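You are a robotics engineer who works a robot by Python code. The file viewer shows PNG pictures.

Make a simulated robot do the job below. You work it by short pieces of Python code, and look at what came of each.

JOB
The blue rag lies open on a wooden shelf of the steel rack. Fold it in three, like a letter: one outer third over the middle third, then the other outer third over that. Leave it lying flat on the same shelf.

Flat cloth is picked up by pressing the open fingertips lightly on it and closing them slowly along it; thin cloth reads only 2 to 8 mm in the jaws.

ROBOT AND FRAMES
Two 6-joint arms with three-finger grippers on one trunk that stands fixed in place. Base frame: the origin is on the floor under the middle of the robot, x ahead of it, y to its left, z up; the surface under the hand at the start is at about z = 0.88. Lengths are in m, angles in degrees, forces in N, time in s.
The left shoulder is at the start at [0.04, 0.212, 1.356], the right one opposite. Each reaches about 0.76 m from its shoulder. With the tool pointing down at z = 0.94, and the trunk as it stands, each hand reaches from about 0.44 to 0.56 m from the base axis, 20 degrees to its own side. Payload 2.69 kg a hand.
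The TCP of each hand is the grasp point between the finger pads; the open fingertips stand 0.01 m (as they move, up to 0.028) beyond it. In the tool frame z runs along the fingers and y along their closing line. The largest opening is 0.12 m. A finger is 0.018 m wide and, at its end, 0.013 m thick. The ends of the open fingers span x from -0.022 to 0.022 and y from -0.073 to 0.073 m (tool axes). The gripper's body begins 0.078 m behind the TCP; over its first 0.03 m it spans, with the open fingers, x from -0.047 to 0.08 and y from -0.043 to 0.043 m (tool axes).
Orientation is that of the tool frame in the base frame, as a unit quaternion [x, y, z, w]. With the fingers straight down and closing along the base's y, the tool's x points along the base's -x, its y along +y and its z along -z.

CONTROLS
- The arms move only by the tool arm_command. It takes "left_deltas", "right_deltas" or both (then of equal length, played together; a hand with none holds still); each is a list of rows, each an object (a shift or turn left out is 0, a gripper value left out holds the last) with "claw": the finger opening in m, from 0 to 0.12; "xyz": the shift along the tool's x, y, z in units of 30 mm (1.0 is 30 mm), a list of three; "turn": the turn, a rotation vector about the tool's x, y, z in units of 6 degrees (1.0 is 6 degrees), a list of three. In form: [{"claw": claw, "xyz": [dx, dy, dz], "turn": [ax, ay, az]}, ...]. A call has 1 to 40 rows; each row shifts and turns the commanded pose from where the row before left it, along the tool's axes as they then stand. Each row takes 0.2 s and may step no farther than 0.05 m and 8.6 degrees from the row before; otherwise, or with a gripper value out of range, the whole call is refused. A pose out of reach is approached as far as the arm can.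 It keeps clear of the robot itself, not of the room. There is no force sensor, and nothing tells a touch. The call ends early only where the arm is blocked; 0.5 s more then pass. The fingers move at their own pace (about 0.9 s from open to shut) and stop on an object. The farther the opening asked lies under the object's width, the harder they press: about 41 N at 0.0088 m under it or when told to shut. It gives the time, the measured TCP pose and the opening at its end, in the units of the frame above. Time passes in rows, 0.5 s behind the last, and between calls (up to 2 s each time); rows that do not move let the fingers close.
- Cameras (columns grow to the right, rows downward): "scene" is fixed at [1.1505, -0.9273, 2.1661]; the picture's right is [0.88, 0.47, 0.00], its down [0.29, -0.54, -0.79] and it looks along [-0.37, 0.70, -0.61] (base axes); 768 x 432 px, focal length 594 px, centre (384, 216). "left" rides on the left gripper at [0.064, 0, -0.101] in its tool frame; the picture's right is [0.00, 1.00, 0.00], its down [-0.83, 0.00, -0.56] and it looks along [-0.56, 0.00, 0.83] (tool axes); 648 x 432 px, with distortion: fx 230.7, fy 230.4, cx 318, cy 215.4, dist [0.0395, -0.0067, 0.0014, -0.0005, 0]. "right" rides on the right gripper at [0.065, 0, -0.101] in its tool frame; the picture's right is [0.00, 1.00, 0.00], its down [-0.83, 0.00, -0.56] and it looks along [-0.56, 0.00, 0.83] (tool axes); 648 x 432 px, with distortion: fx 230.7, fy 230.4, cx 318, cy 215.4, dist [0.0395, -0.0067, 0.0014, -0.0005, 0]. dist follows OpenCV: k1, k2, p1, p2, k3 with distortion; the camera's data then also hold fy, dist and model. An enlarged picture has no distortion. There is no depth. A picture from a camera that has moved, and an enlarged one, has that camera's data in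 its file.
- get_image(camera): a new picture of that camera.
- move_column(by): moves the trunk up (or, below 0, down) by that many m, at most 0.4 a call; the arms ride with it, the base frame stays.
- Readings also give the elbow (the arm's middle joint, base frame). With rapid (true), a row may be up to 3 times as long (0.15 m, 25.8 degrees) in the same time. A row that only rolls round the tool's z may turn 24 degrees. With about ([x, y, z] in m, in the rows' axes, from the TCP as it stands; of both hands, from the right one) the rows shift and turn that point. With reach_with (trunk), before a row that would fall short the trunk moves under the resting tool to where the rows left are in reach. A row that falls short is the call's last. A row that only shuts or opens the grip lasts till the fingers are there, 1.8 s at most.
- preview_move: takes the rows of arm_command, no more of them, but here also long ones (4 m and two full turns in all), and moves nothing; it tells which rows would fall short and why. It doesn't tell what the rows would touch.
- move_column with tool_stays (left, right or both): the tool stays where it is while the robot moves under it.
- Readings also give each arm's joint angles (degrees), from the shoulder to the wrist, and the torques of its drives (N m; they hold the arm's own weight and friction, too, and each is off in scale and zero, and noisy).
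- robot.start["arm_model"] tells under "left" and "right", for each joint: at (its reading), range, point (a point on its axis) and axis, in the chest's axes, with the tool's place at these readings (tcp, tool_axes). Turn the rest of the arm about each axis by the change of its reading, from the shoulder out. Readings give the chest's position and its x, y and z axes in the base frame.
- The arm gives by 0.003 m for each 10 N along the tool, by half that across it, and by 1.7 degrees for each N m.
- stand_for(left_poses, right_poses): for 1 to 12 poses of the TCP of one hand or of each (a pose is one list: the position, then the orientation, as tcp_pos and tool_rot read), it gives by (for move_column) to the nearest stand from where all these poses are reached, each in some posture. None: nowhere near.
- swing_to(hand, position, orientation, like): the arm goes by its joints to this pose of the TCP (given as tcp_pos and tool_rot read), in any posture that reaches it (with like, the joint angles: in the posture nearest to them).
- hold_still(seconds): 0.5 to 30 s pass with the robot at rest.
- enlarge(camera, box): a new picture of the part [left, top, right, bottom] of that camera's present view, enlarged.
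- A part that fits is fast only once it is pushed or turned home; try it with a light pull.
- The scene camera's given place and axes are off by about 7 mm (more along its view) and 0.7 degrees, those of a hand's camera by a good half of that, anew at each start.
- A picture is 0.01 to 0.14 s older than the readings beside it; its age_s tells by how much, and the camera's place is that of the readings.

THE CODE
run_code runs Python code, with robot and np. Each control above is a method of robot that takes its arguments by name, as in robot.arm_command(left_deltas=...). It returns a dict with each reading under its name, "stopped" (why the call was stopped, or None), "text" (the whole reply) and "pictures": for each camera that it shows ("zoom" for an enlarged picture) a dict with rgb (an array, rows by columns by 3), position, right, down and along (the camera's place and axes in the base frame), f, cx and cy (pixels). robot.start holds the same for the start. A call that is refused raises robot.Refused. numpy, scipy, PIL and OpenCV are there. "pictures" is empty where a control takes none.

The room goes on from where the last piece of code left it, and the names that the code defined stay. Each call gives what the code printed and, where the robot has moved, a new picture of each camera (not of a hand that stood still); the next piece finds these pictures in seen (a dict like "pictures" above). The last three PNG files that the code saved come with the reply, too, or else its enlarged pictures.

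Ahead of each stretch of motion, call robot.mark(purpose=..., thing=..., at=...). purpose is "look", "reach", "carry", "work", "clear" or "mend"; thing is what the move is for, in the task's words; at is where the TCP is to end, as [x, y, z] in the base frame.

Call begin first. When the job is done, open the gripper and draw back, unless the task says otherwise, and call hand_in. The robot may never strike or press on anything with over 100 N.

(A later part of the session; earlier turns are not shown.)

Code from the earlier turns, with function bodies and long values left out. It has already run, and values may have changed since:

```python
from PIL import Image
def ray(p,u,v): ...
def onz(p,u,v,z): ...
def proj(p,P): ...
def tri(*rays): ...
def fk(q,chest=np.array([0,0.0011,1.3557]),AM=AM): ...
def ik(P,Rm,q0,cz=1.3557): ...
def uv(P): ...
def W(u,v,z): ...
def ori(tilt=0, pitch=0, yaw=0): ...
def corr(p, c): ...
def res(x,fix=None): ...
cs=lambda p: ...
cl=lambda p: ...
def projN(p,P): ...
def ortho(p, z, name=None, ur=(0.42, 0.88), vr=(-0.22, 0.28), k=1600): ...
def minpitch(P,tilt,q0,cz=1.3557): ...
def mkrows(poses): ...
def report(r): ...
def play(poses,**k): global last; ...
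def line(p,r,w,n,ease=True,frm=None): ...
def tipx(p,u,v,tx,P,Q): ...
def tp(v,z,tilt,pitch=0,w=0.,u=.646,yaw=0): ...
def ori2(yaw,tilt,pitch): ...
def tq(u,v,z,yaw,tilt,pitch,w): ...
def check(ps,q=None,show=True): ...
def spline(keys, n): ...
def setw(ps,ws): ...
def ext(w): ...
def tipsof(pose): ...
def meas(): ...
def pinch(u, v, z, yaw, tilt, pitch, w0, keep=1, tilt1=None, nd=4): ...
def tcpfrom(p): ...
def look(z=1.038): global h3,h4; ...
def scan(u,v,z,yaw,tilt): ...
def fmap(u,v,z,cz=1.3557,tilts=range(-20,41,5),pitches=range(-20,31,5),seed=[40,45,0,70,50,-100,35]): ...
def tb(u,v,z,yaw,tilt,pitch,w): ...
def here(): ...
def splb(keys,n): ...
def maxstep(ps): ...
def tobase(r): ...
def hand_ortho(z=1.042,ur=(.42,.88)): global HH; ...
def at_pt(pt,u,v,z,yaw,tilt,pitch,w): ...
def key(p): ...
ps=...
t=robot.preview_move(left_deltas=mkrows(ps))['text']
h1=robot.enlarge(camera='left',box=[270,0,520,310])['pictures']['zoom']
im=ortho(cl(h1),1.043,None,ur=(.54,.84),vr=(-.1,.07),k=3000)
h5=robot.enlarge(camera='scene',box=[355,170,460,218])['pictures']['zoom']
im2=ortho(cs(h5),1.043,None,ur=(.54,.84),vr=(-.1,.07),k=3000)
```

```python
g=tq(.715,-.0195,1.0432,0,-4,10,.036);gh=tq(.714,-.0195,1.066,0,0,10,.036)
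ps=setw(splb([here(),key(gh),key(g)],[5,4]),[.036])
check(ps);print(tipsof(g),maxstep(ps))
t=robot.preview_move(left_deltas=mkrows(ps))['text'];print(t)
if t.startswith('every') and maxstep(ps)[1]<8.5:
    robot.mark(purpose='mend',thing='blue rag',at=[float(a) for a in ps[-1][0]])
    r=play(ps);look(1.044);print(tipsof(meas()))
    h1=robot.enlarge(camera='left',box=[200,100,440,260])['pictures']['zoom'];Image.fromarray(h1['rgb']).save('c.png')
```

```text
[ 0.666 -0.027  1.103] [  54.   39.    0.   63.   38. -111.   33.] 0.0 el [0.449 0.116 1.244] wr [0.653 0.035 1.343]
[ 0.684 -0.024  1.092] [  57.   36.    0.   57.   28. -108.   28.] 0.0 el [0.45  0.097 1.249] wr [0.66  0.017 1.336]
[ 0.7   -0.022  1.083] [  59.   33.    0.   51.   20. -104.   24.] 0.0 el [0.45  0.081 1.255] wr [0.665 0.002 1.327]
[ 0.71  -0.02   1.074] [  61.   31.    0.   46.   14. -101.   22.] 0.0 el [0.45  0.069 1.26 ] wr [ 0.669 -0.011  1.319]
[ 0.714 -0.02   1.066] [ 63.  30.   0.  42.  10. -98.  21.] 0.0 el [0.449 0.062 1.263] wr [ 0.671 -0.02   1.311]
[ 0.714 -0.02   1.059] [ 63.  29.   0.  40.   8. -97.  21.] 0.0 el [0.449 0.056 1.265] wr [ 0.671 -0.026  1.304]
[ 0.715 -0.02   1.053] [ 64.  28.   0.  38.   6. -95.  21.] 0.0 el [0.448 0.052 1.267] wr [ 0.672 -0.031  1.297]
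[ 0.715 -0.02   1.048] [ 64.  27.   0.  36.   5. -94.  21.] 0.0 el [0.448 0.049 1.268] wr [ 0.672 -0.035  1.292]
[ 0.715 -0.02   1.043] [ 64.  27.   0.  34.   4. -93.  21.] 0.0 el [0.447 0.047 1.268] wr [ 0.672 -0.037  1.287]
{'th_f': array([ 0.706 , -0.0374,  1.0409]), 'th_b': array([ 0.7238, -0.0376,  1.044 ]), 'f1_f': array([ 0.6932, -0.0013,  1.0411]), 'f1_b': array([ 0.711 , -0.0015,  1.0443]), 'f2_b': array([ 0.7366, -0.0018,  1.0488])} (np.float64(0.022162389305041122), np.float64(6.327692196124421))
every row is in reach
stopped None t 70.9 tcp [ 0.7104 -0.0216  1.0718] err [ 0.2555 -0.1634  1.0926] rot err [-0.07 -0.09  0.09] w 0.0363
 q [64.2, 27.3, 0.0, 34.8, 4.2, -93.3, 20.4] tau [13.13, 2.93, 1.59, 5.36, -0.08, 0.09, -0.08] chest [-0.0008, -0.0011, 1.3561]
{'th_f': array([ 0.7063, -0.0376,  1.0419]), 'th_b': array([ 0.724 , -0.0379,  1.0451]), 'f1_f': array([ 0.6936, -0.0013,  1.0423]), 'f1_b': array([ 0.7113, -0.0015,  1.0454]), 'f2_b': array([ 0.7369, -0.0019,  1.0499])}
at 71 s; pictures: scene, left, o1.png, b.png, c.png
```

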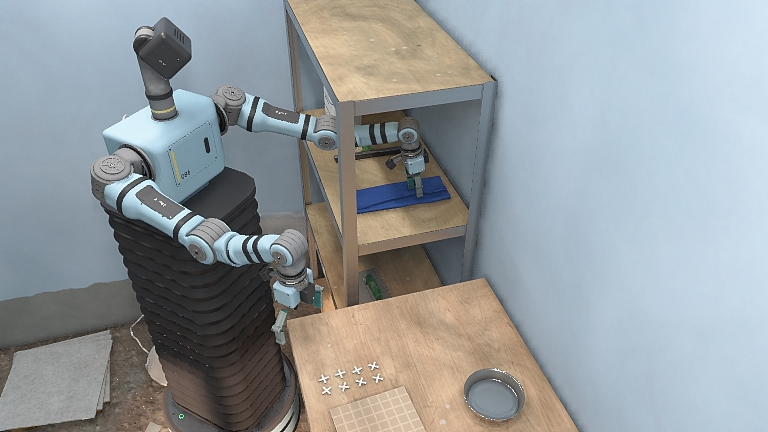

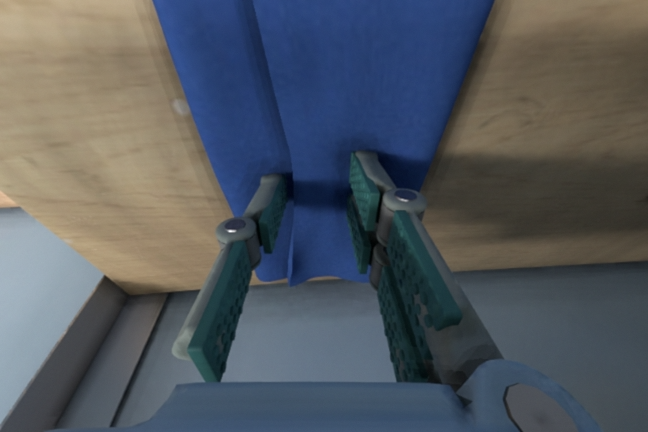

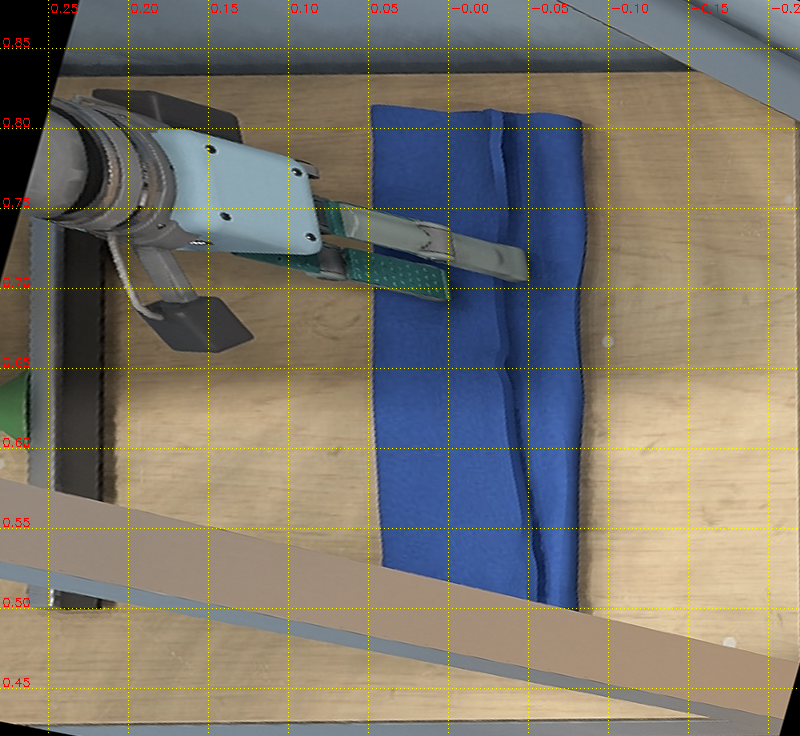

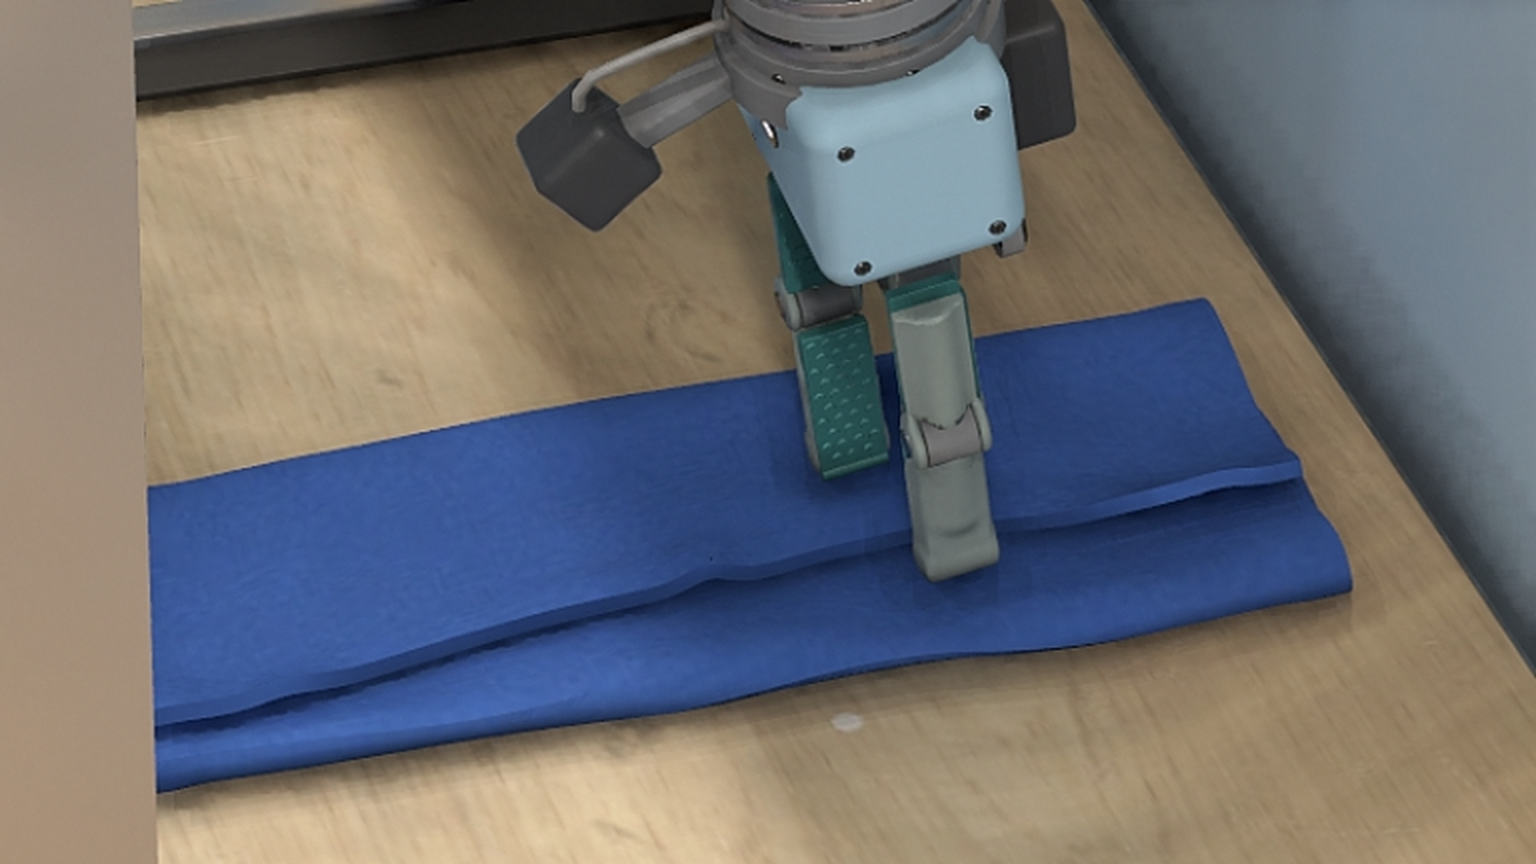

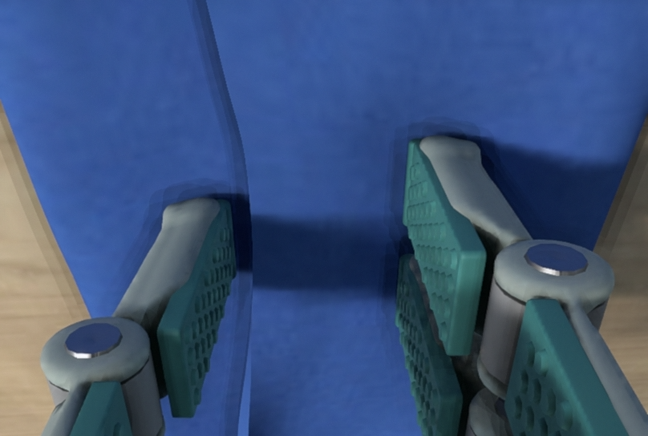

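```python
_,clo=pinch(.715,-.0195,1.042,0,-3.5,10,.036,keep=1,tilt1=-8)
print(tipsof(clo[0]),tipsof(clo[4]))
t=robot.preview_move(left_deltas=mkrows(clo))['text'];print(t)
if t.startswith('every'):
    r=play(clo);look(1.044)
    h1=robot.enlarge(camera='left',box=[200,100,440,260])['pictures']['zoom'];Image.fromarray(h1['rgb']).save('c.png')
```

```text
{'th_f': array([ 0.7061, -0.0324,  1.0396]), 'th_b': array([ 0.7238, -0.0326,  1.0427]), 'f1_f': array([ 0.6933, -0.0013,  1.0396]), 'f1_b': array([ 0.711 , -0.0015,  1.0427]), 'f2_b': array([ 0.7366, -0.0018,  1.0472])} {'th_f': array([ 0.7061, -0.0123,  1.0399]), 'th_b': array([ 0.7239, -0.0127,  1.043 ]), 'f1_f': array([ 0.6933, -0.0011,  1.0389]), 'f1_b': array([ 0.711 , -0.0015,  1.042 ]), 'f2_b': array([ 0.7367, -0.002 ,  1.0465])}
every row is in reach
stopped None t 72.7 tcp [ 0.7099 -0.0078  1.0701] err [-0.2665  1.534   0.7937] rot err [-0.05 -0.12  0.12] w 0.0073
 q [64.5, 26.9, 0.0, 33.7, 0.4, -93.9, 19.5] tau [13.25, 2.79, 1.72, 5.04, -0.2, 0.03, -0.09] chest [-0.0006, -0.0012, 1.3561]
at 73 s; pictures: scene, left, o1.png, b.png, c.png
```

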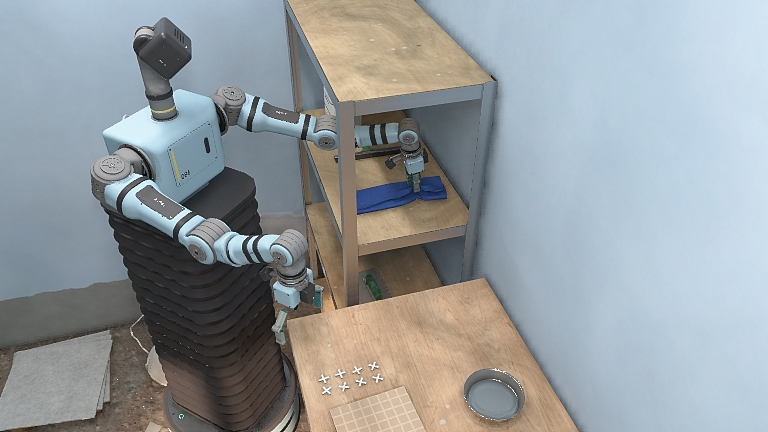

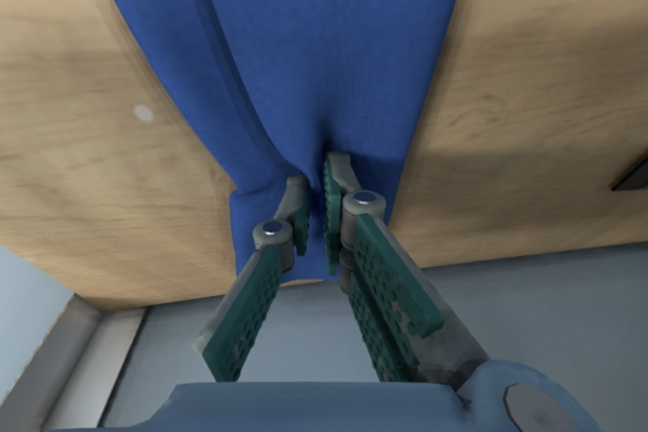

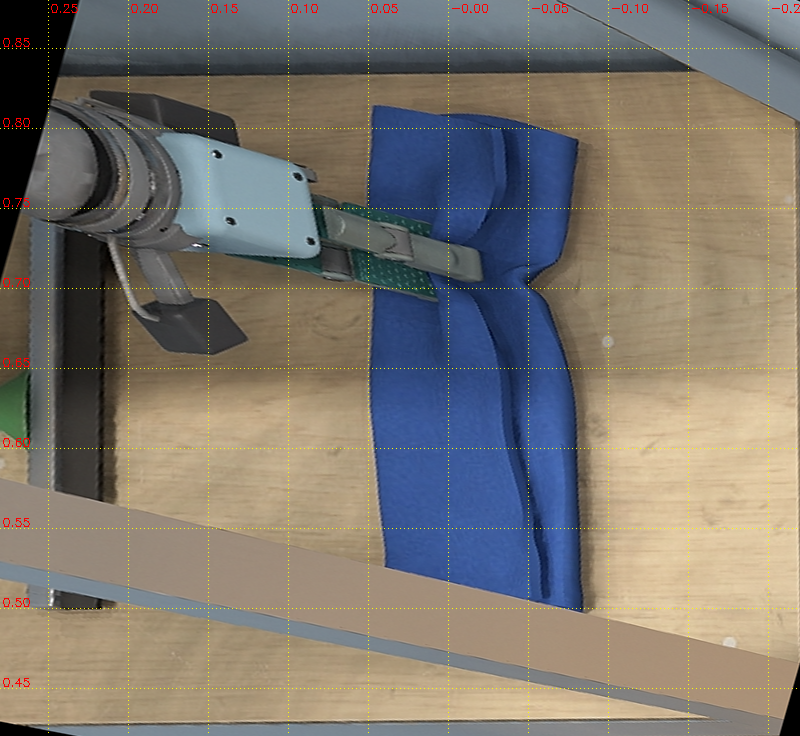

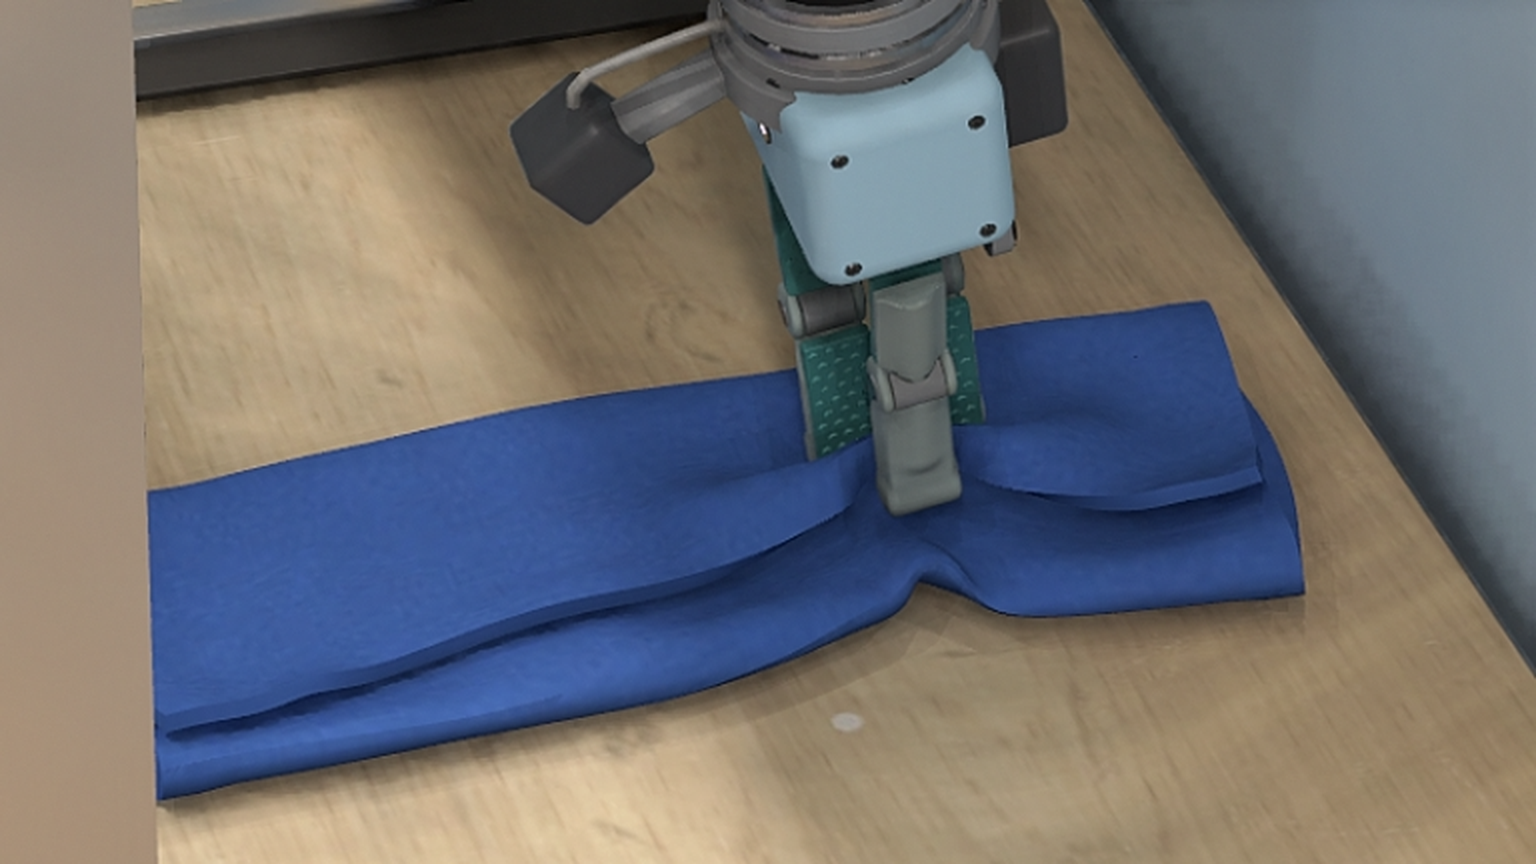

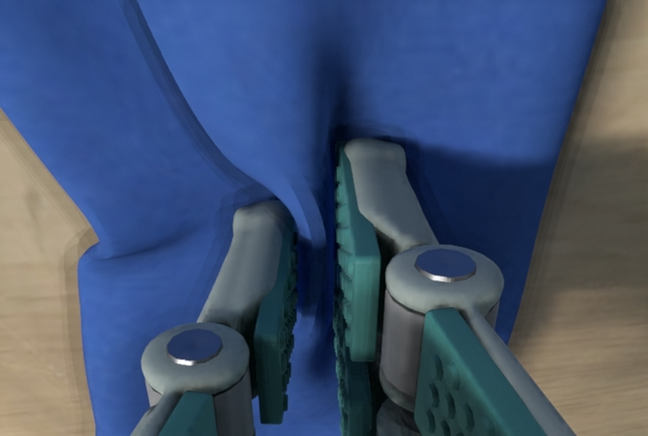

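```python
ps=setw(splb([here(),(.715,-.006,1.062,0,-4,11,0)],[3]),[0.])
r=play(ps);look(1.044)
h1=robot.enlarge(camera='left',box=[200,100,440,260])['pictures']['zoom'];Image.fromarray(h1['rgb']).save('c.png')
```

```text
stopped None t 73.8 tcp [ 0.7099 -0.0069  1.0885] err [ 0.2735  1.0337 -0.9186] rot err [-0.09  0.03  0.13] w 0.0066
 q [61.4, 29.5, 0.0, 43.5, 6.4, -98.9, 20.0] tau [13.58, 3.86, 1.22, 5.26, -0.01, 0.26, -0.06] chest [-0.0005, -0.0009, 1.3561]
at 74 s; pictures: scene, left, o1.png, b.png, c.png
```

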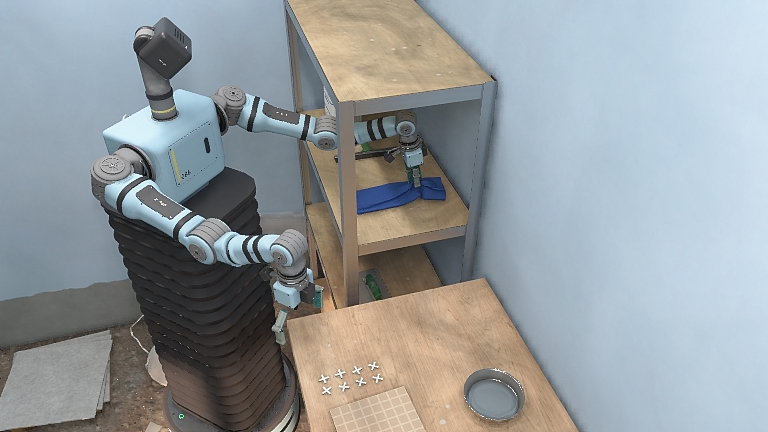

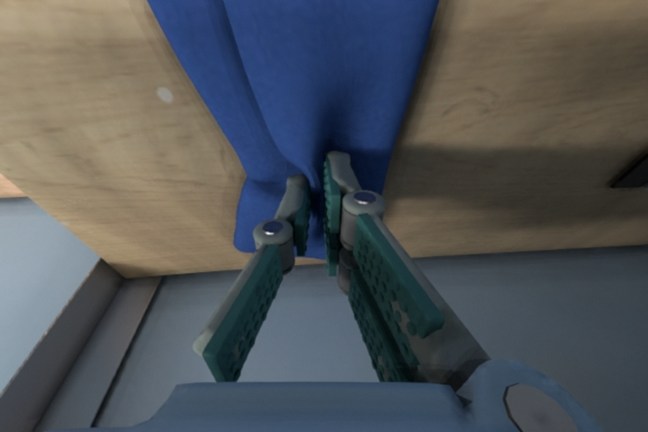

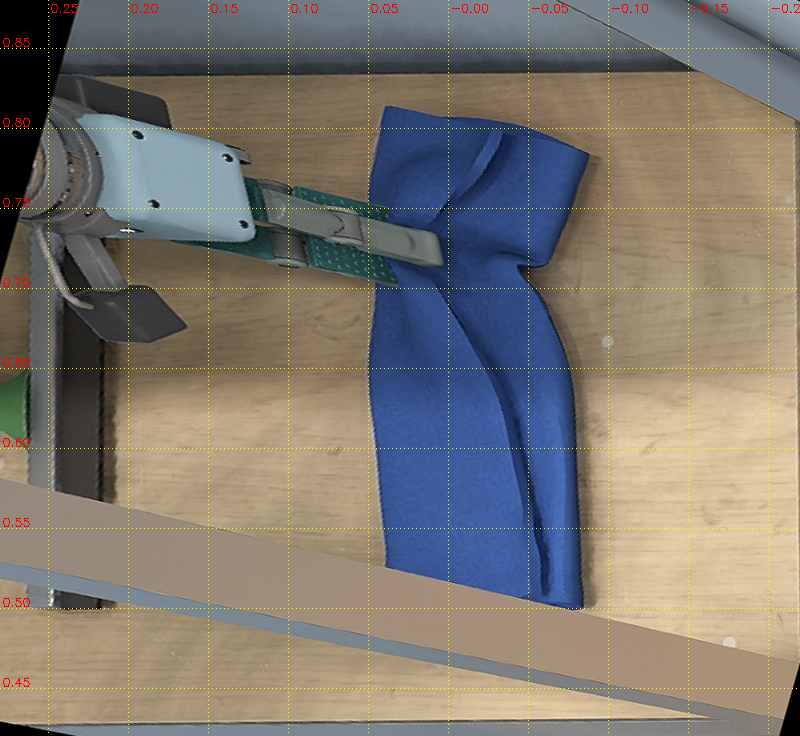

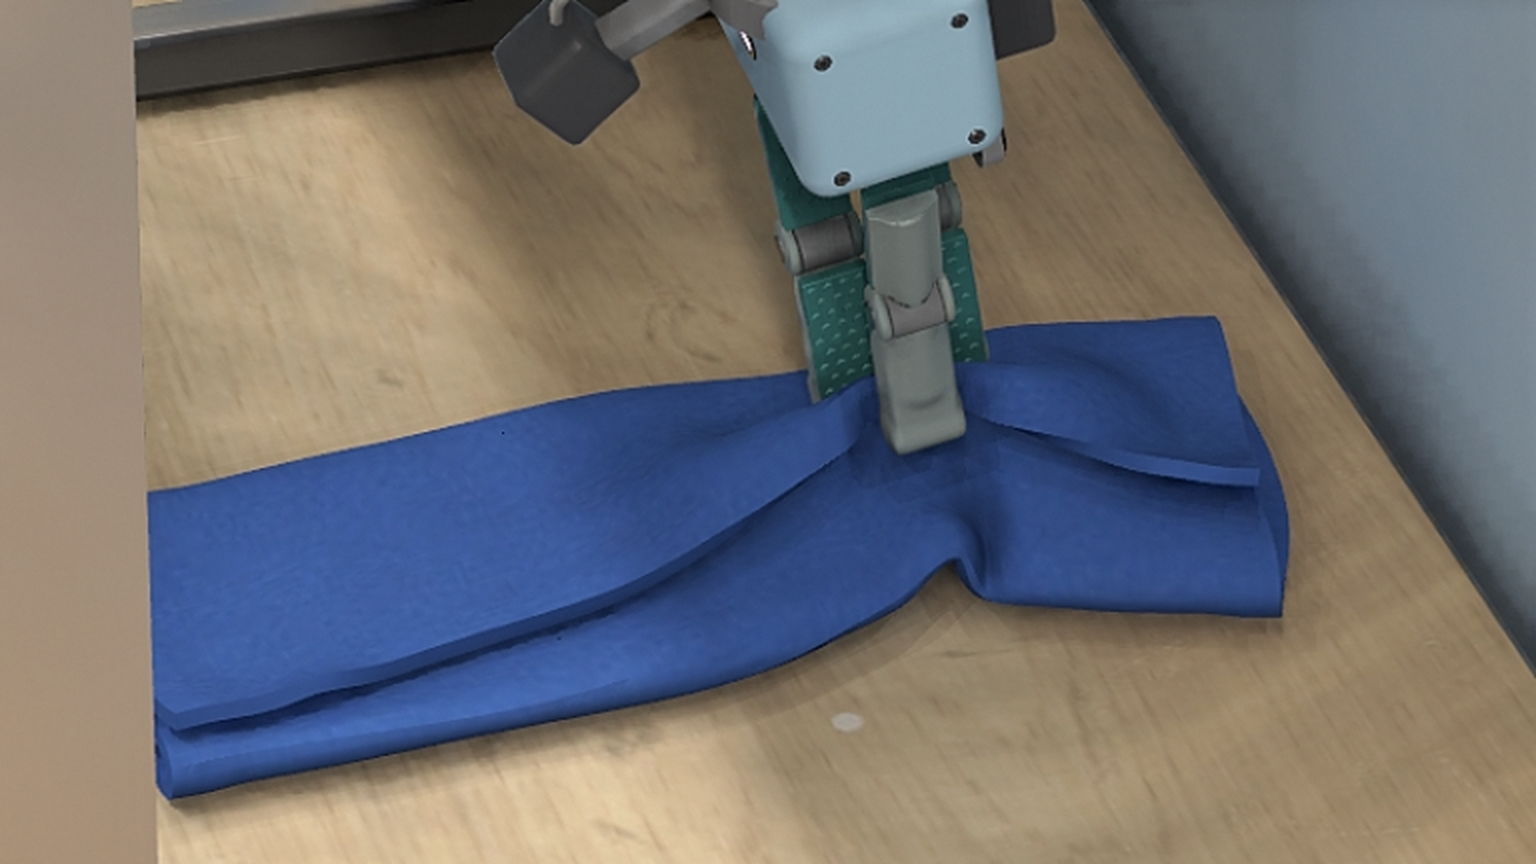

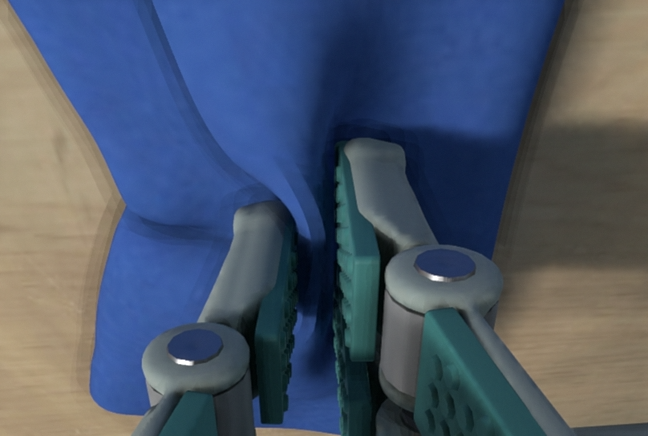

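```python
dn=setw(line(*tq(.715,-.0055,1.042,0,-8,10,0),3),[0.])
op=[]
for i,w in enumerate([.012,.017,.022,.027,.032,.037,.041]):
    op.append(tq(.715,-.0015-w/2,1.0418,0,-8+4*(i+1)/7,10,w))
up=line(*tq(.713,-.024,1.064,0,0,10,.041),3,frm=op[-1])
ps=dn+op+setw(up,[.041])
t=robot.preview_move(left_deltas=mkrows(ps))['text'];print(t)
if t.startswith('every'):
    robot.mark(purpose='mend',thing='blue rag',at=[float(a) for a in ps[-1][0]])
    r=play(ps);look(1.044)
    h1=robot.enlarge(camera='left',box=[140,20,500,300])['pictures']['zoom'];Image.fromarray(h1['rgb']).save('c.png')
```

```text
every row is in reach
stopped None t 76.9 tcp [ 0.7089 -0.0227  1.0917] err [0.7837 1.3344 0.1254] rot err [-0.16 -0.23  0.09] w 0.0416
 q [62.5, 29.2, 0.0, 42.3, 9.6, -97.9, 21.1] tau [13.6, 3.2, 1.49, 5.81, 0.05, 0.2, -0.08] chest [-0.0007, -0.0007, 1.3561]
at 77 s; pictures: scene, left, o1.png, b.png, c.png
```

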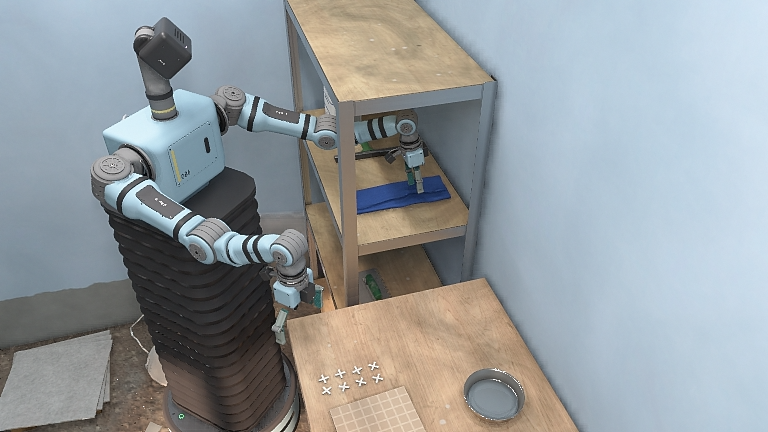

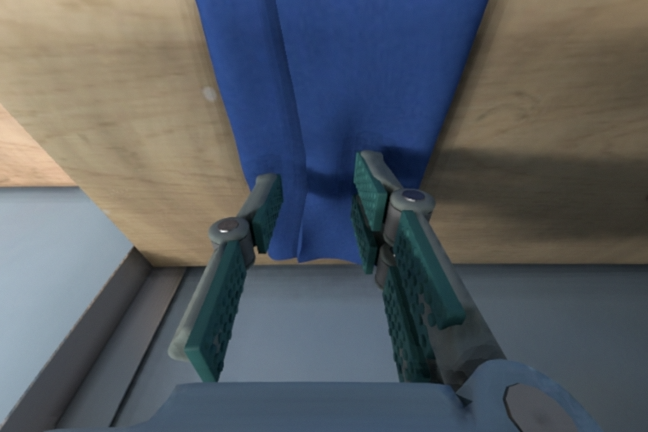

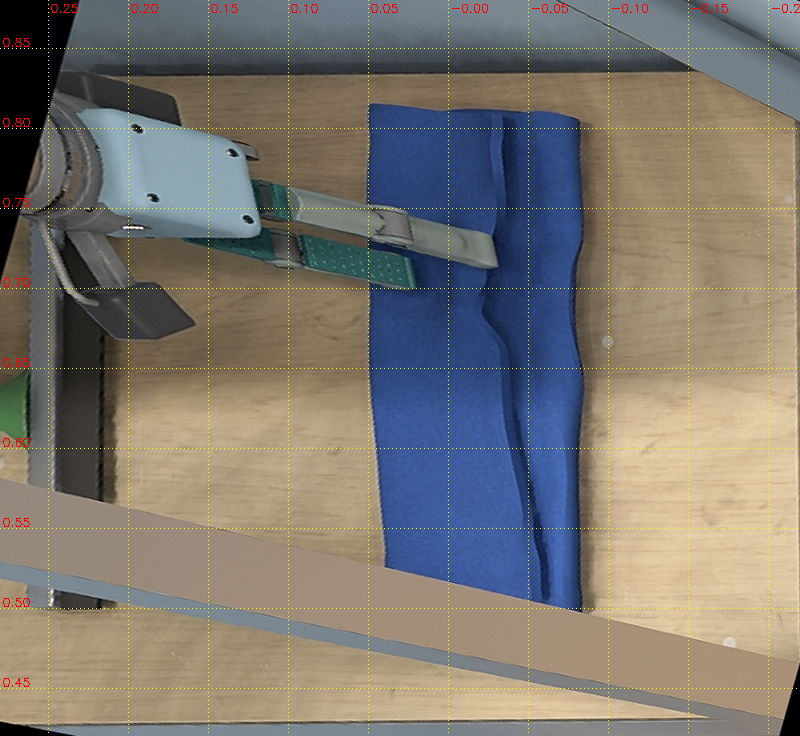

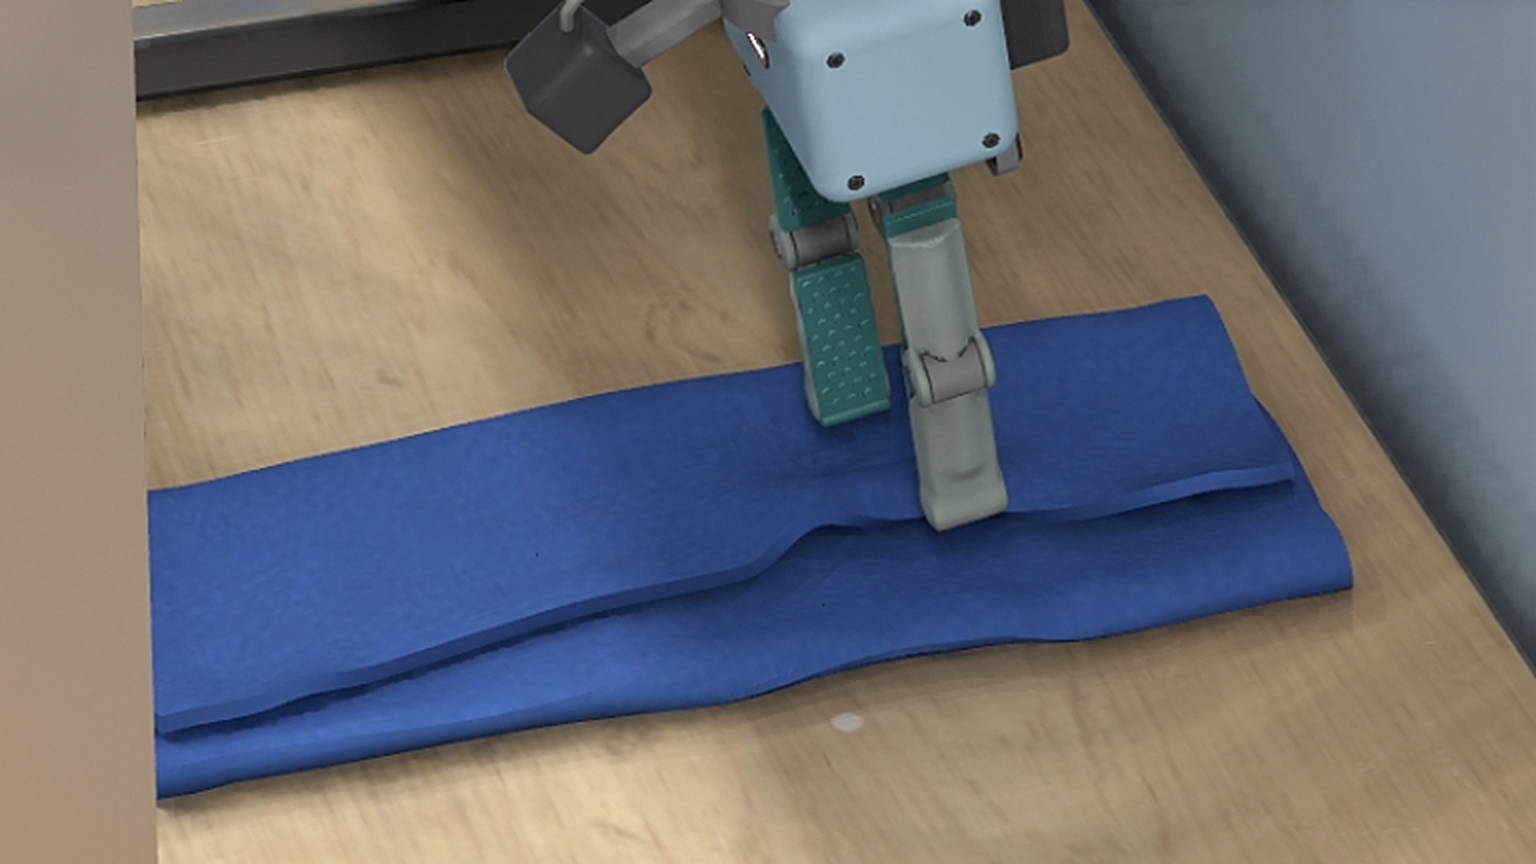

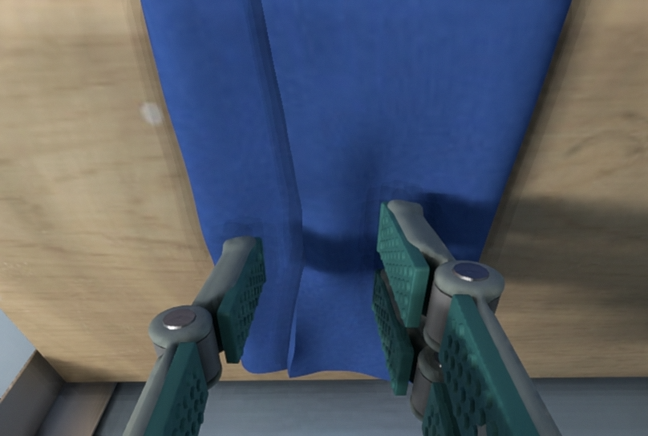

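```python
def dual(z=1.043,ur=(.62,.84),box=[190,0,490,290]):
    global h1,h5
    h1=robot.enlarge(camera='left',box=box)['pictures']['zoom']
    im=ortho(cl(h1),z,None,ur=ur,vr=(-.1,.07),k=3600)
    h5=robot.enlarge(camera='scene',box=[370,168,460,218])['pictures']['zoom']
    im2=ortho(cs(h5),z,None,ur=ur,vr=(-.1,.07),k=3600)
    Image.fromarray(np.clip(np.hstack([im,im2]).astype(float)*1.6,0,255).astype('uint8')).save('c.png')
dual()
print(uv(h1['position']))
```

```text
[ 0.6277 -0.0221  1.178 ]
at 77 s; pictures: c.png
```

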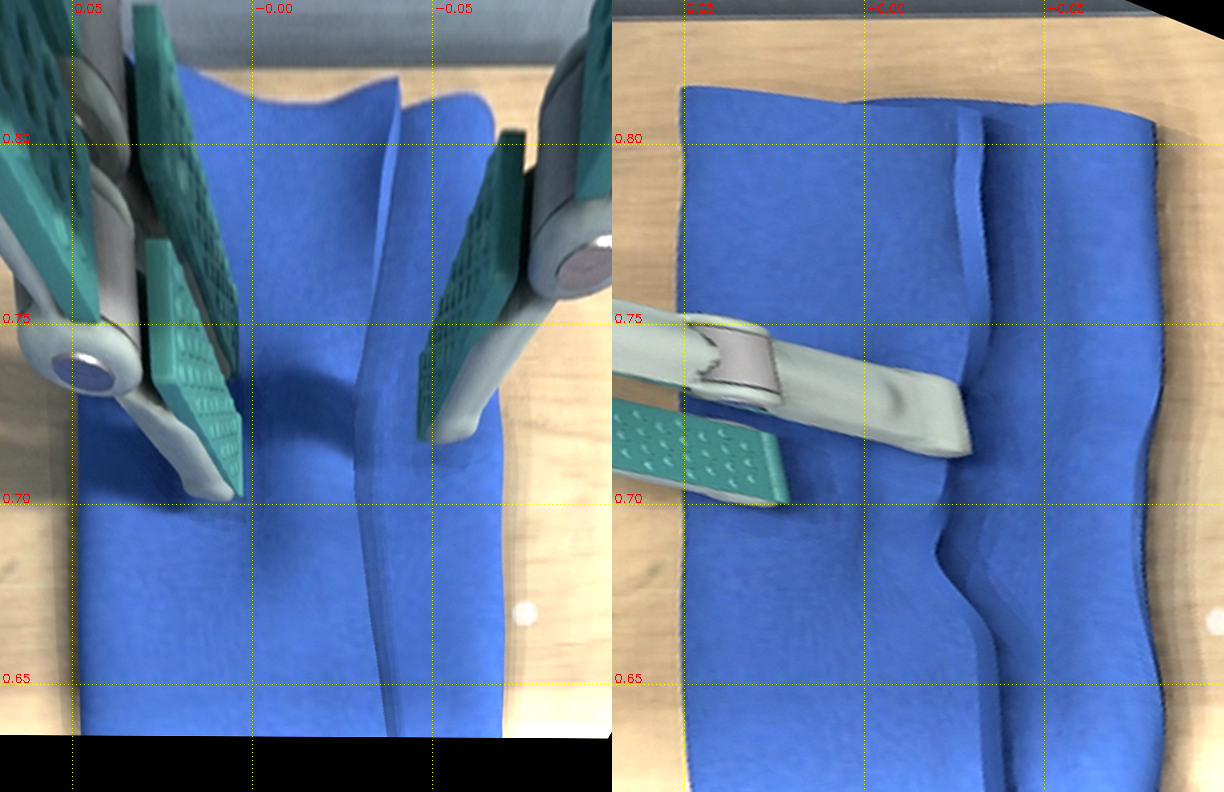

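```python
g=tq(.700,-.0165,1.0445,0,4,7,.036)
down=setw(line(*g,4),[.036])
clo=[]
for i,w in enumerate([.031,.026,.021,.016,.011,.006,0,0]):
    a=min(.036-w,.028)/2
    clo.append(tq(.700,-.0165+a,1.0445+.0015*min(1,i/4),0,4,7,w))
print(tipsof(g),tipsof(clo[4]));check([g,clo[-1]])
t=robot.preview_move(left_deltas=mkrows(down+clo))['text'];print(t)
if t.startswith('every'):
    robot.mark(purpose='mend',thing='blue rag',at=[float(a) for a in clo[-1][0]])
    r=play(down+clo);look(1.044)
    h1=robot.enlarge(camera='left',box=[200,100,440,260])['pictures']['zoom'];Image.fromarray(h1['rgb']).save('c.png')
```

```text
{'th_f': array([ 0.691 , -0.0345,  1.0452]), 'th_b': array([ 0.7089, -0.0343,  1.0473]), 'f1_f': array([0.6781, 0.0013, 1.0411]), 'f1_b': array([0.696 , 0.0015, 1.0433]), 'f2_b': array([0.7218, 0.0017, 1.0464])} {'th_f': array([ 0.6911, -0.0096,  1.0454]), 'th_b': array([ 0.7089, -0.0094,  1.0476]), 'f1_f': array([0.6782, 0.0013, 1.043 ]), 'f1_b': array([0.696 , 0.0015, 1.0452]), 'f2_b': array([0.7218, 0.0017, 1.0484])}
[ 0.7   -0.016  1.044] [ 58.  32.   0.  46.  18. -99.  22.] 0.0 el [0.447 0.08  1.247] wr [0.67  0.001 1.29 ]
[ 0.7   -0.003  1.046] [  56.   34.    0.   48.   20. -100.   22.] 0.0 el [0.447 0.091 1.243] wr [0.67  0.015 1.292]
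every row is in reach
stopped None t 84.6 tcp [0.6966 0.0012 1.0728] err [ 0.0202  1.7887 -0.9236] rot err [-0.11  0.16 -0.1 ] w 0.0073
 q [56.0, 34.3, 0.0, 47.7, 20.5, -99.8, 21.4] tau [12.24, 4.9, 0.95, 5.17, 0.15, 0.05, 0.04] chest [-0.0006, -0.0009, 1.3561]
at 85 s; pictures: scene, left, o1.png, b.png, c.png
```

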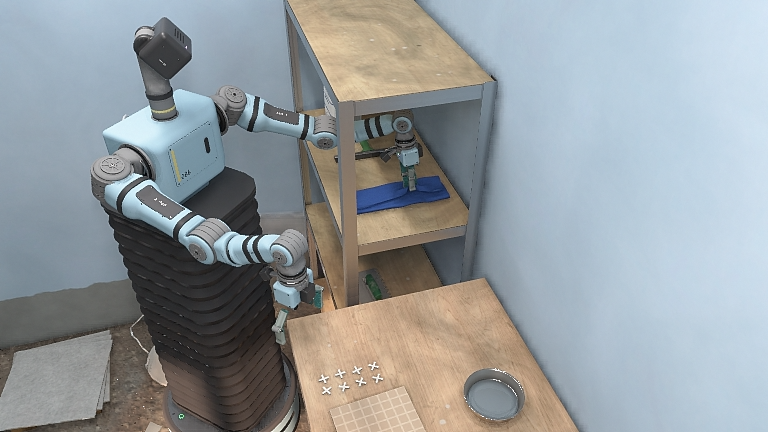

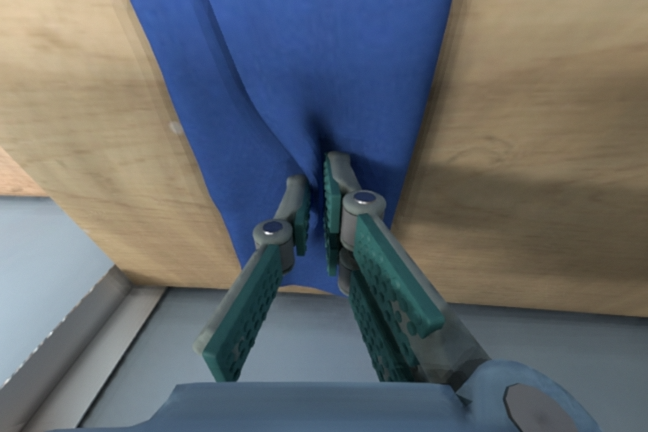

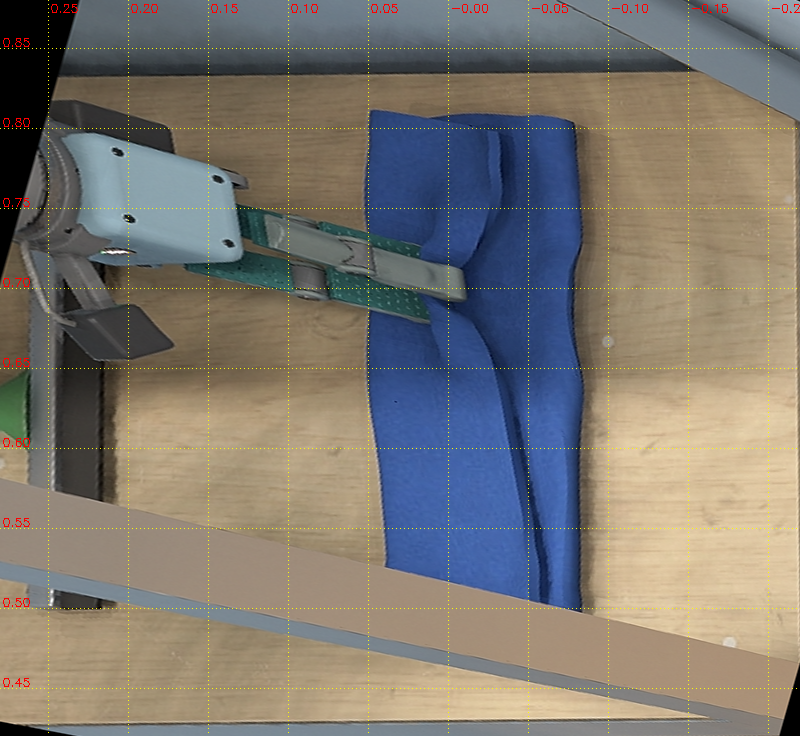

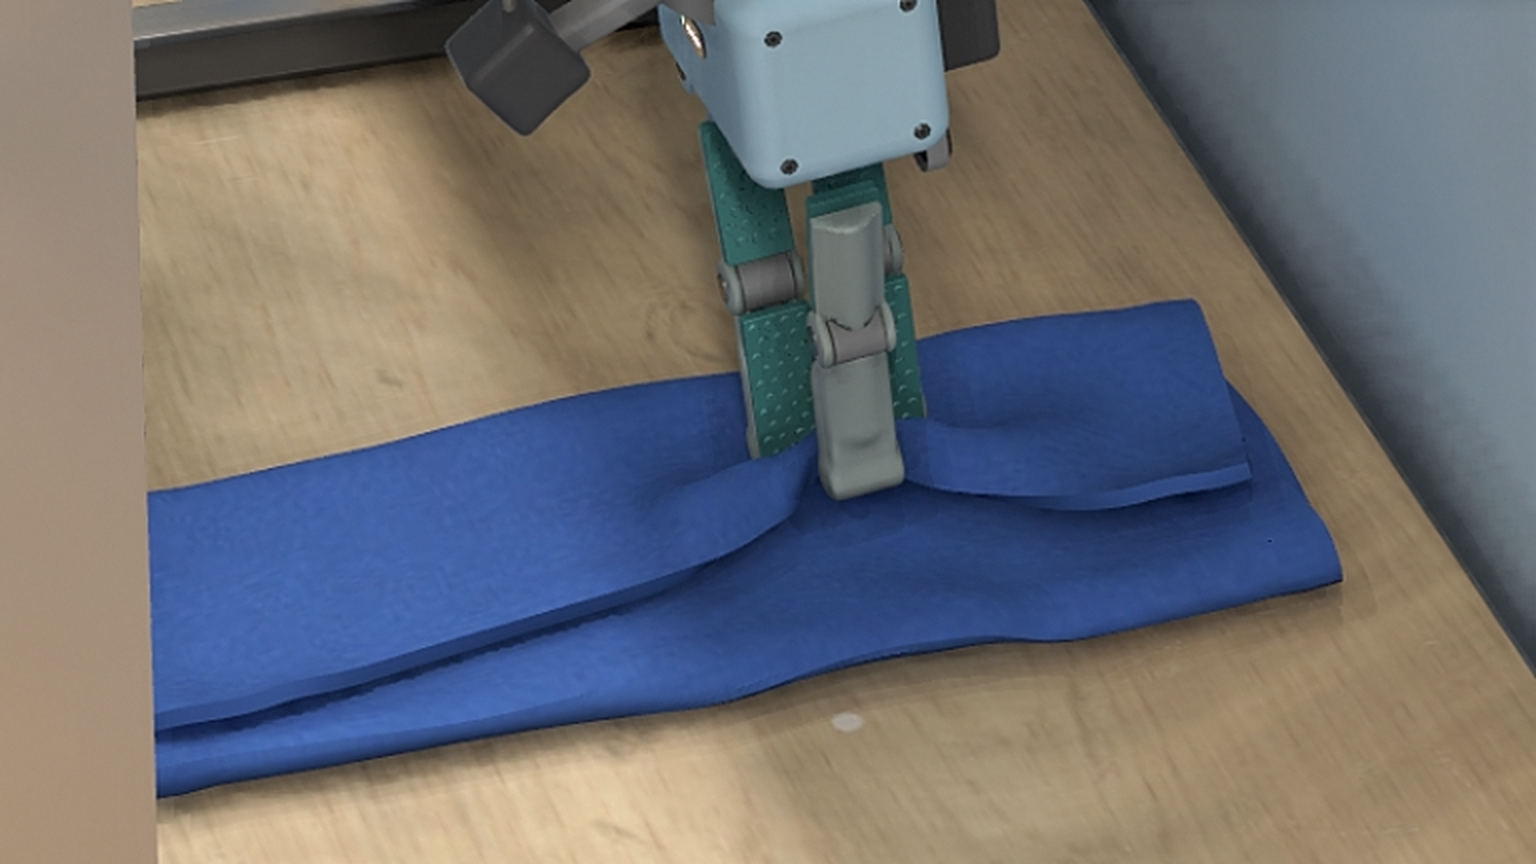

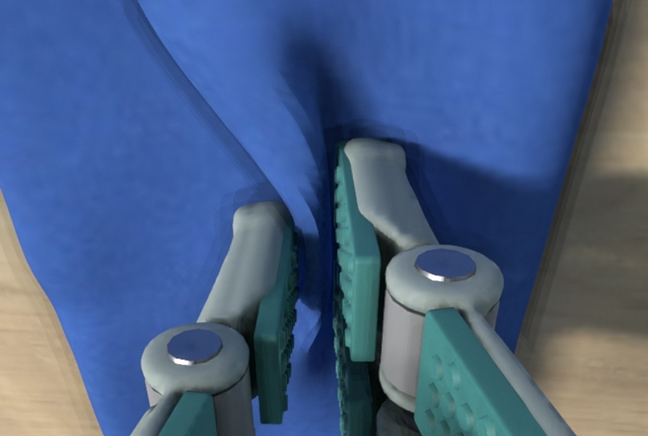

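```python
ps=setw(splb([here(),(.702,.006,1.070,0,0,9,0)],[3]),[0.])
check(ps)
r=play(ps);look(1.044)
h1=robot.enlarge(camera='left',box=[200,100,440,260])['pictures']['zoom'];Image.fromarray(h1['rgb']).save('c.png')
```

```text
[0.701 0.    1.054] [  56.   34.    0.   50.   19. -102.   22.] 0.0 el [0.447 0.09  1.244] wr [0.668 0.012 1.3  ]
[0.701 0.003 1.062] [  57.   34.    0.   51.   17. -103.   22.] 0.0 el [0.447 0.089 1.245] wr [0.665 0.009 1.308]
[0.702 0.006 1.07 ] [  57.   34.    0.   53.   16. -105.   22.] 0.0 el [0.448 0.087 1.246] wr [0.663 0.006 1.315]
stopped None t 85.7 tcp [0.6986 0.0085 1.0981] err [1.0211 2.4652 0.4447] rot err [0.03 0.1  0.01] w 0.0073
 q [57.0, 34.0, 0.0, 52.3, 15.8, -104.6, 21.4] tau [12.26, 4.74, 1.65, 5.01, -0.09, 0.24, 0.03] chest [-0.0005, -0.0009, 1.3561]
at 86 s; pictures: scene, left, o1.png, b.png, c.png
```

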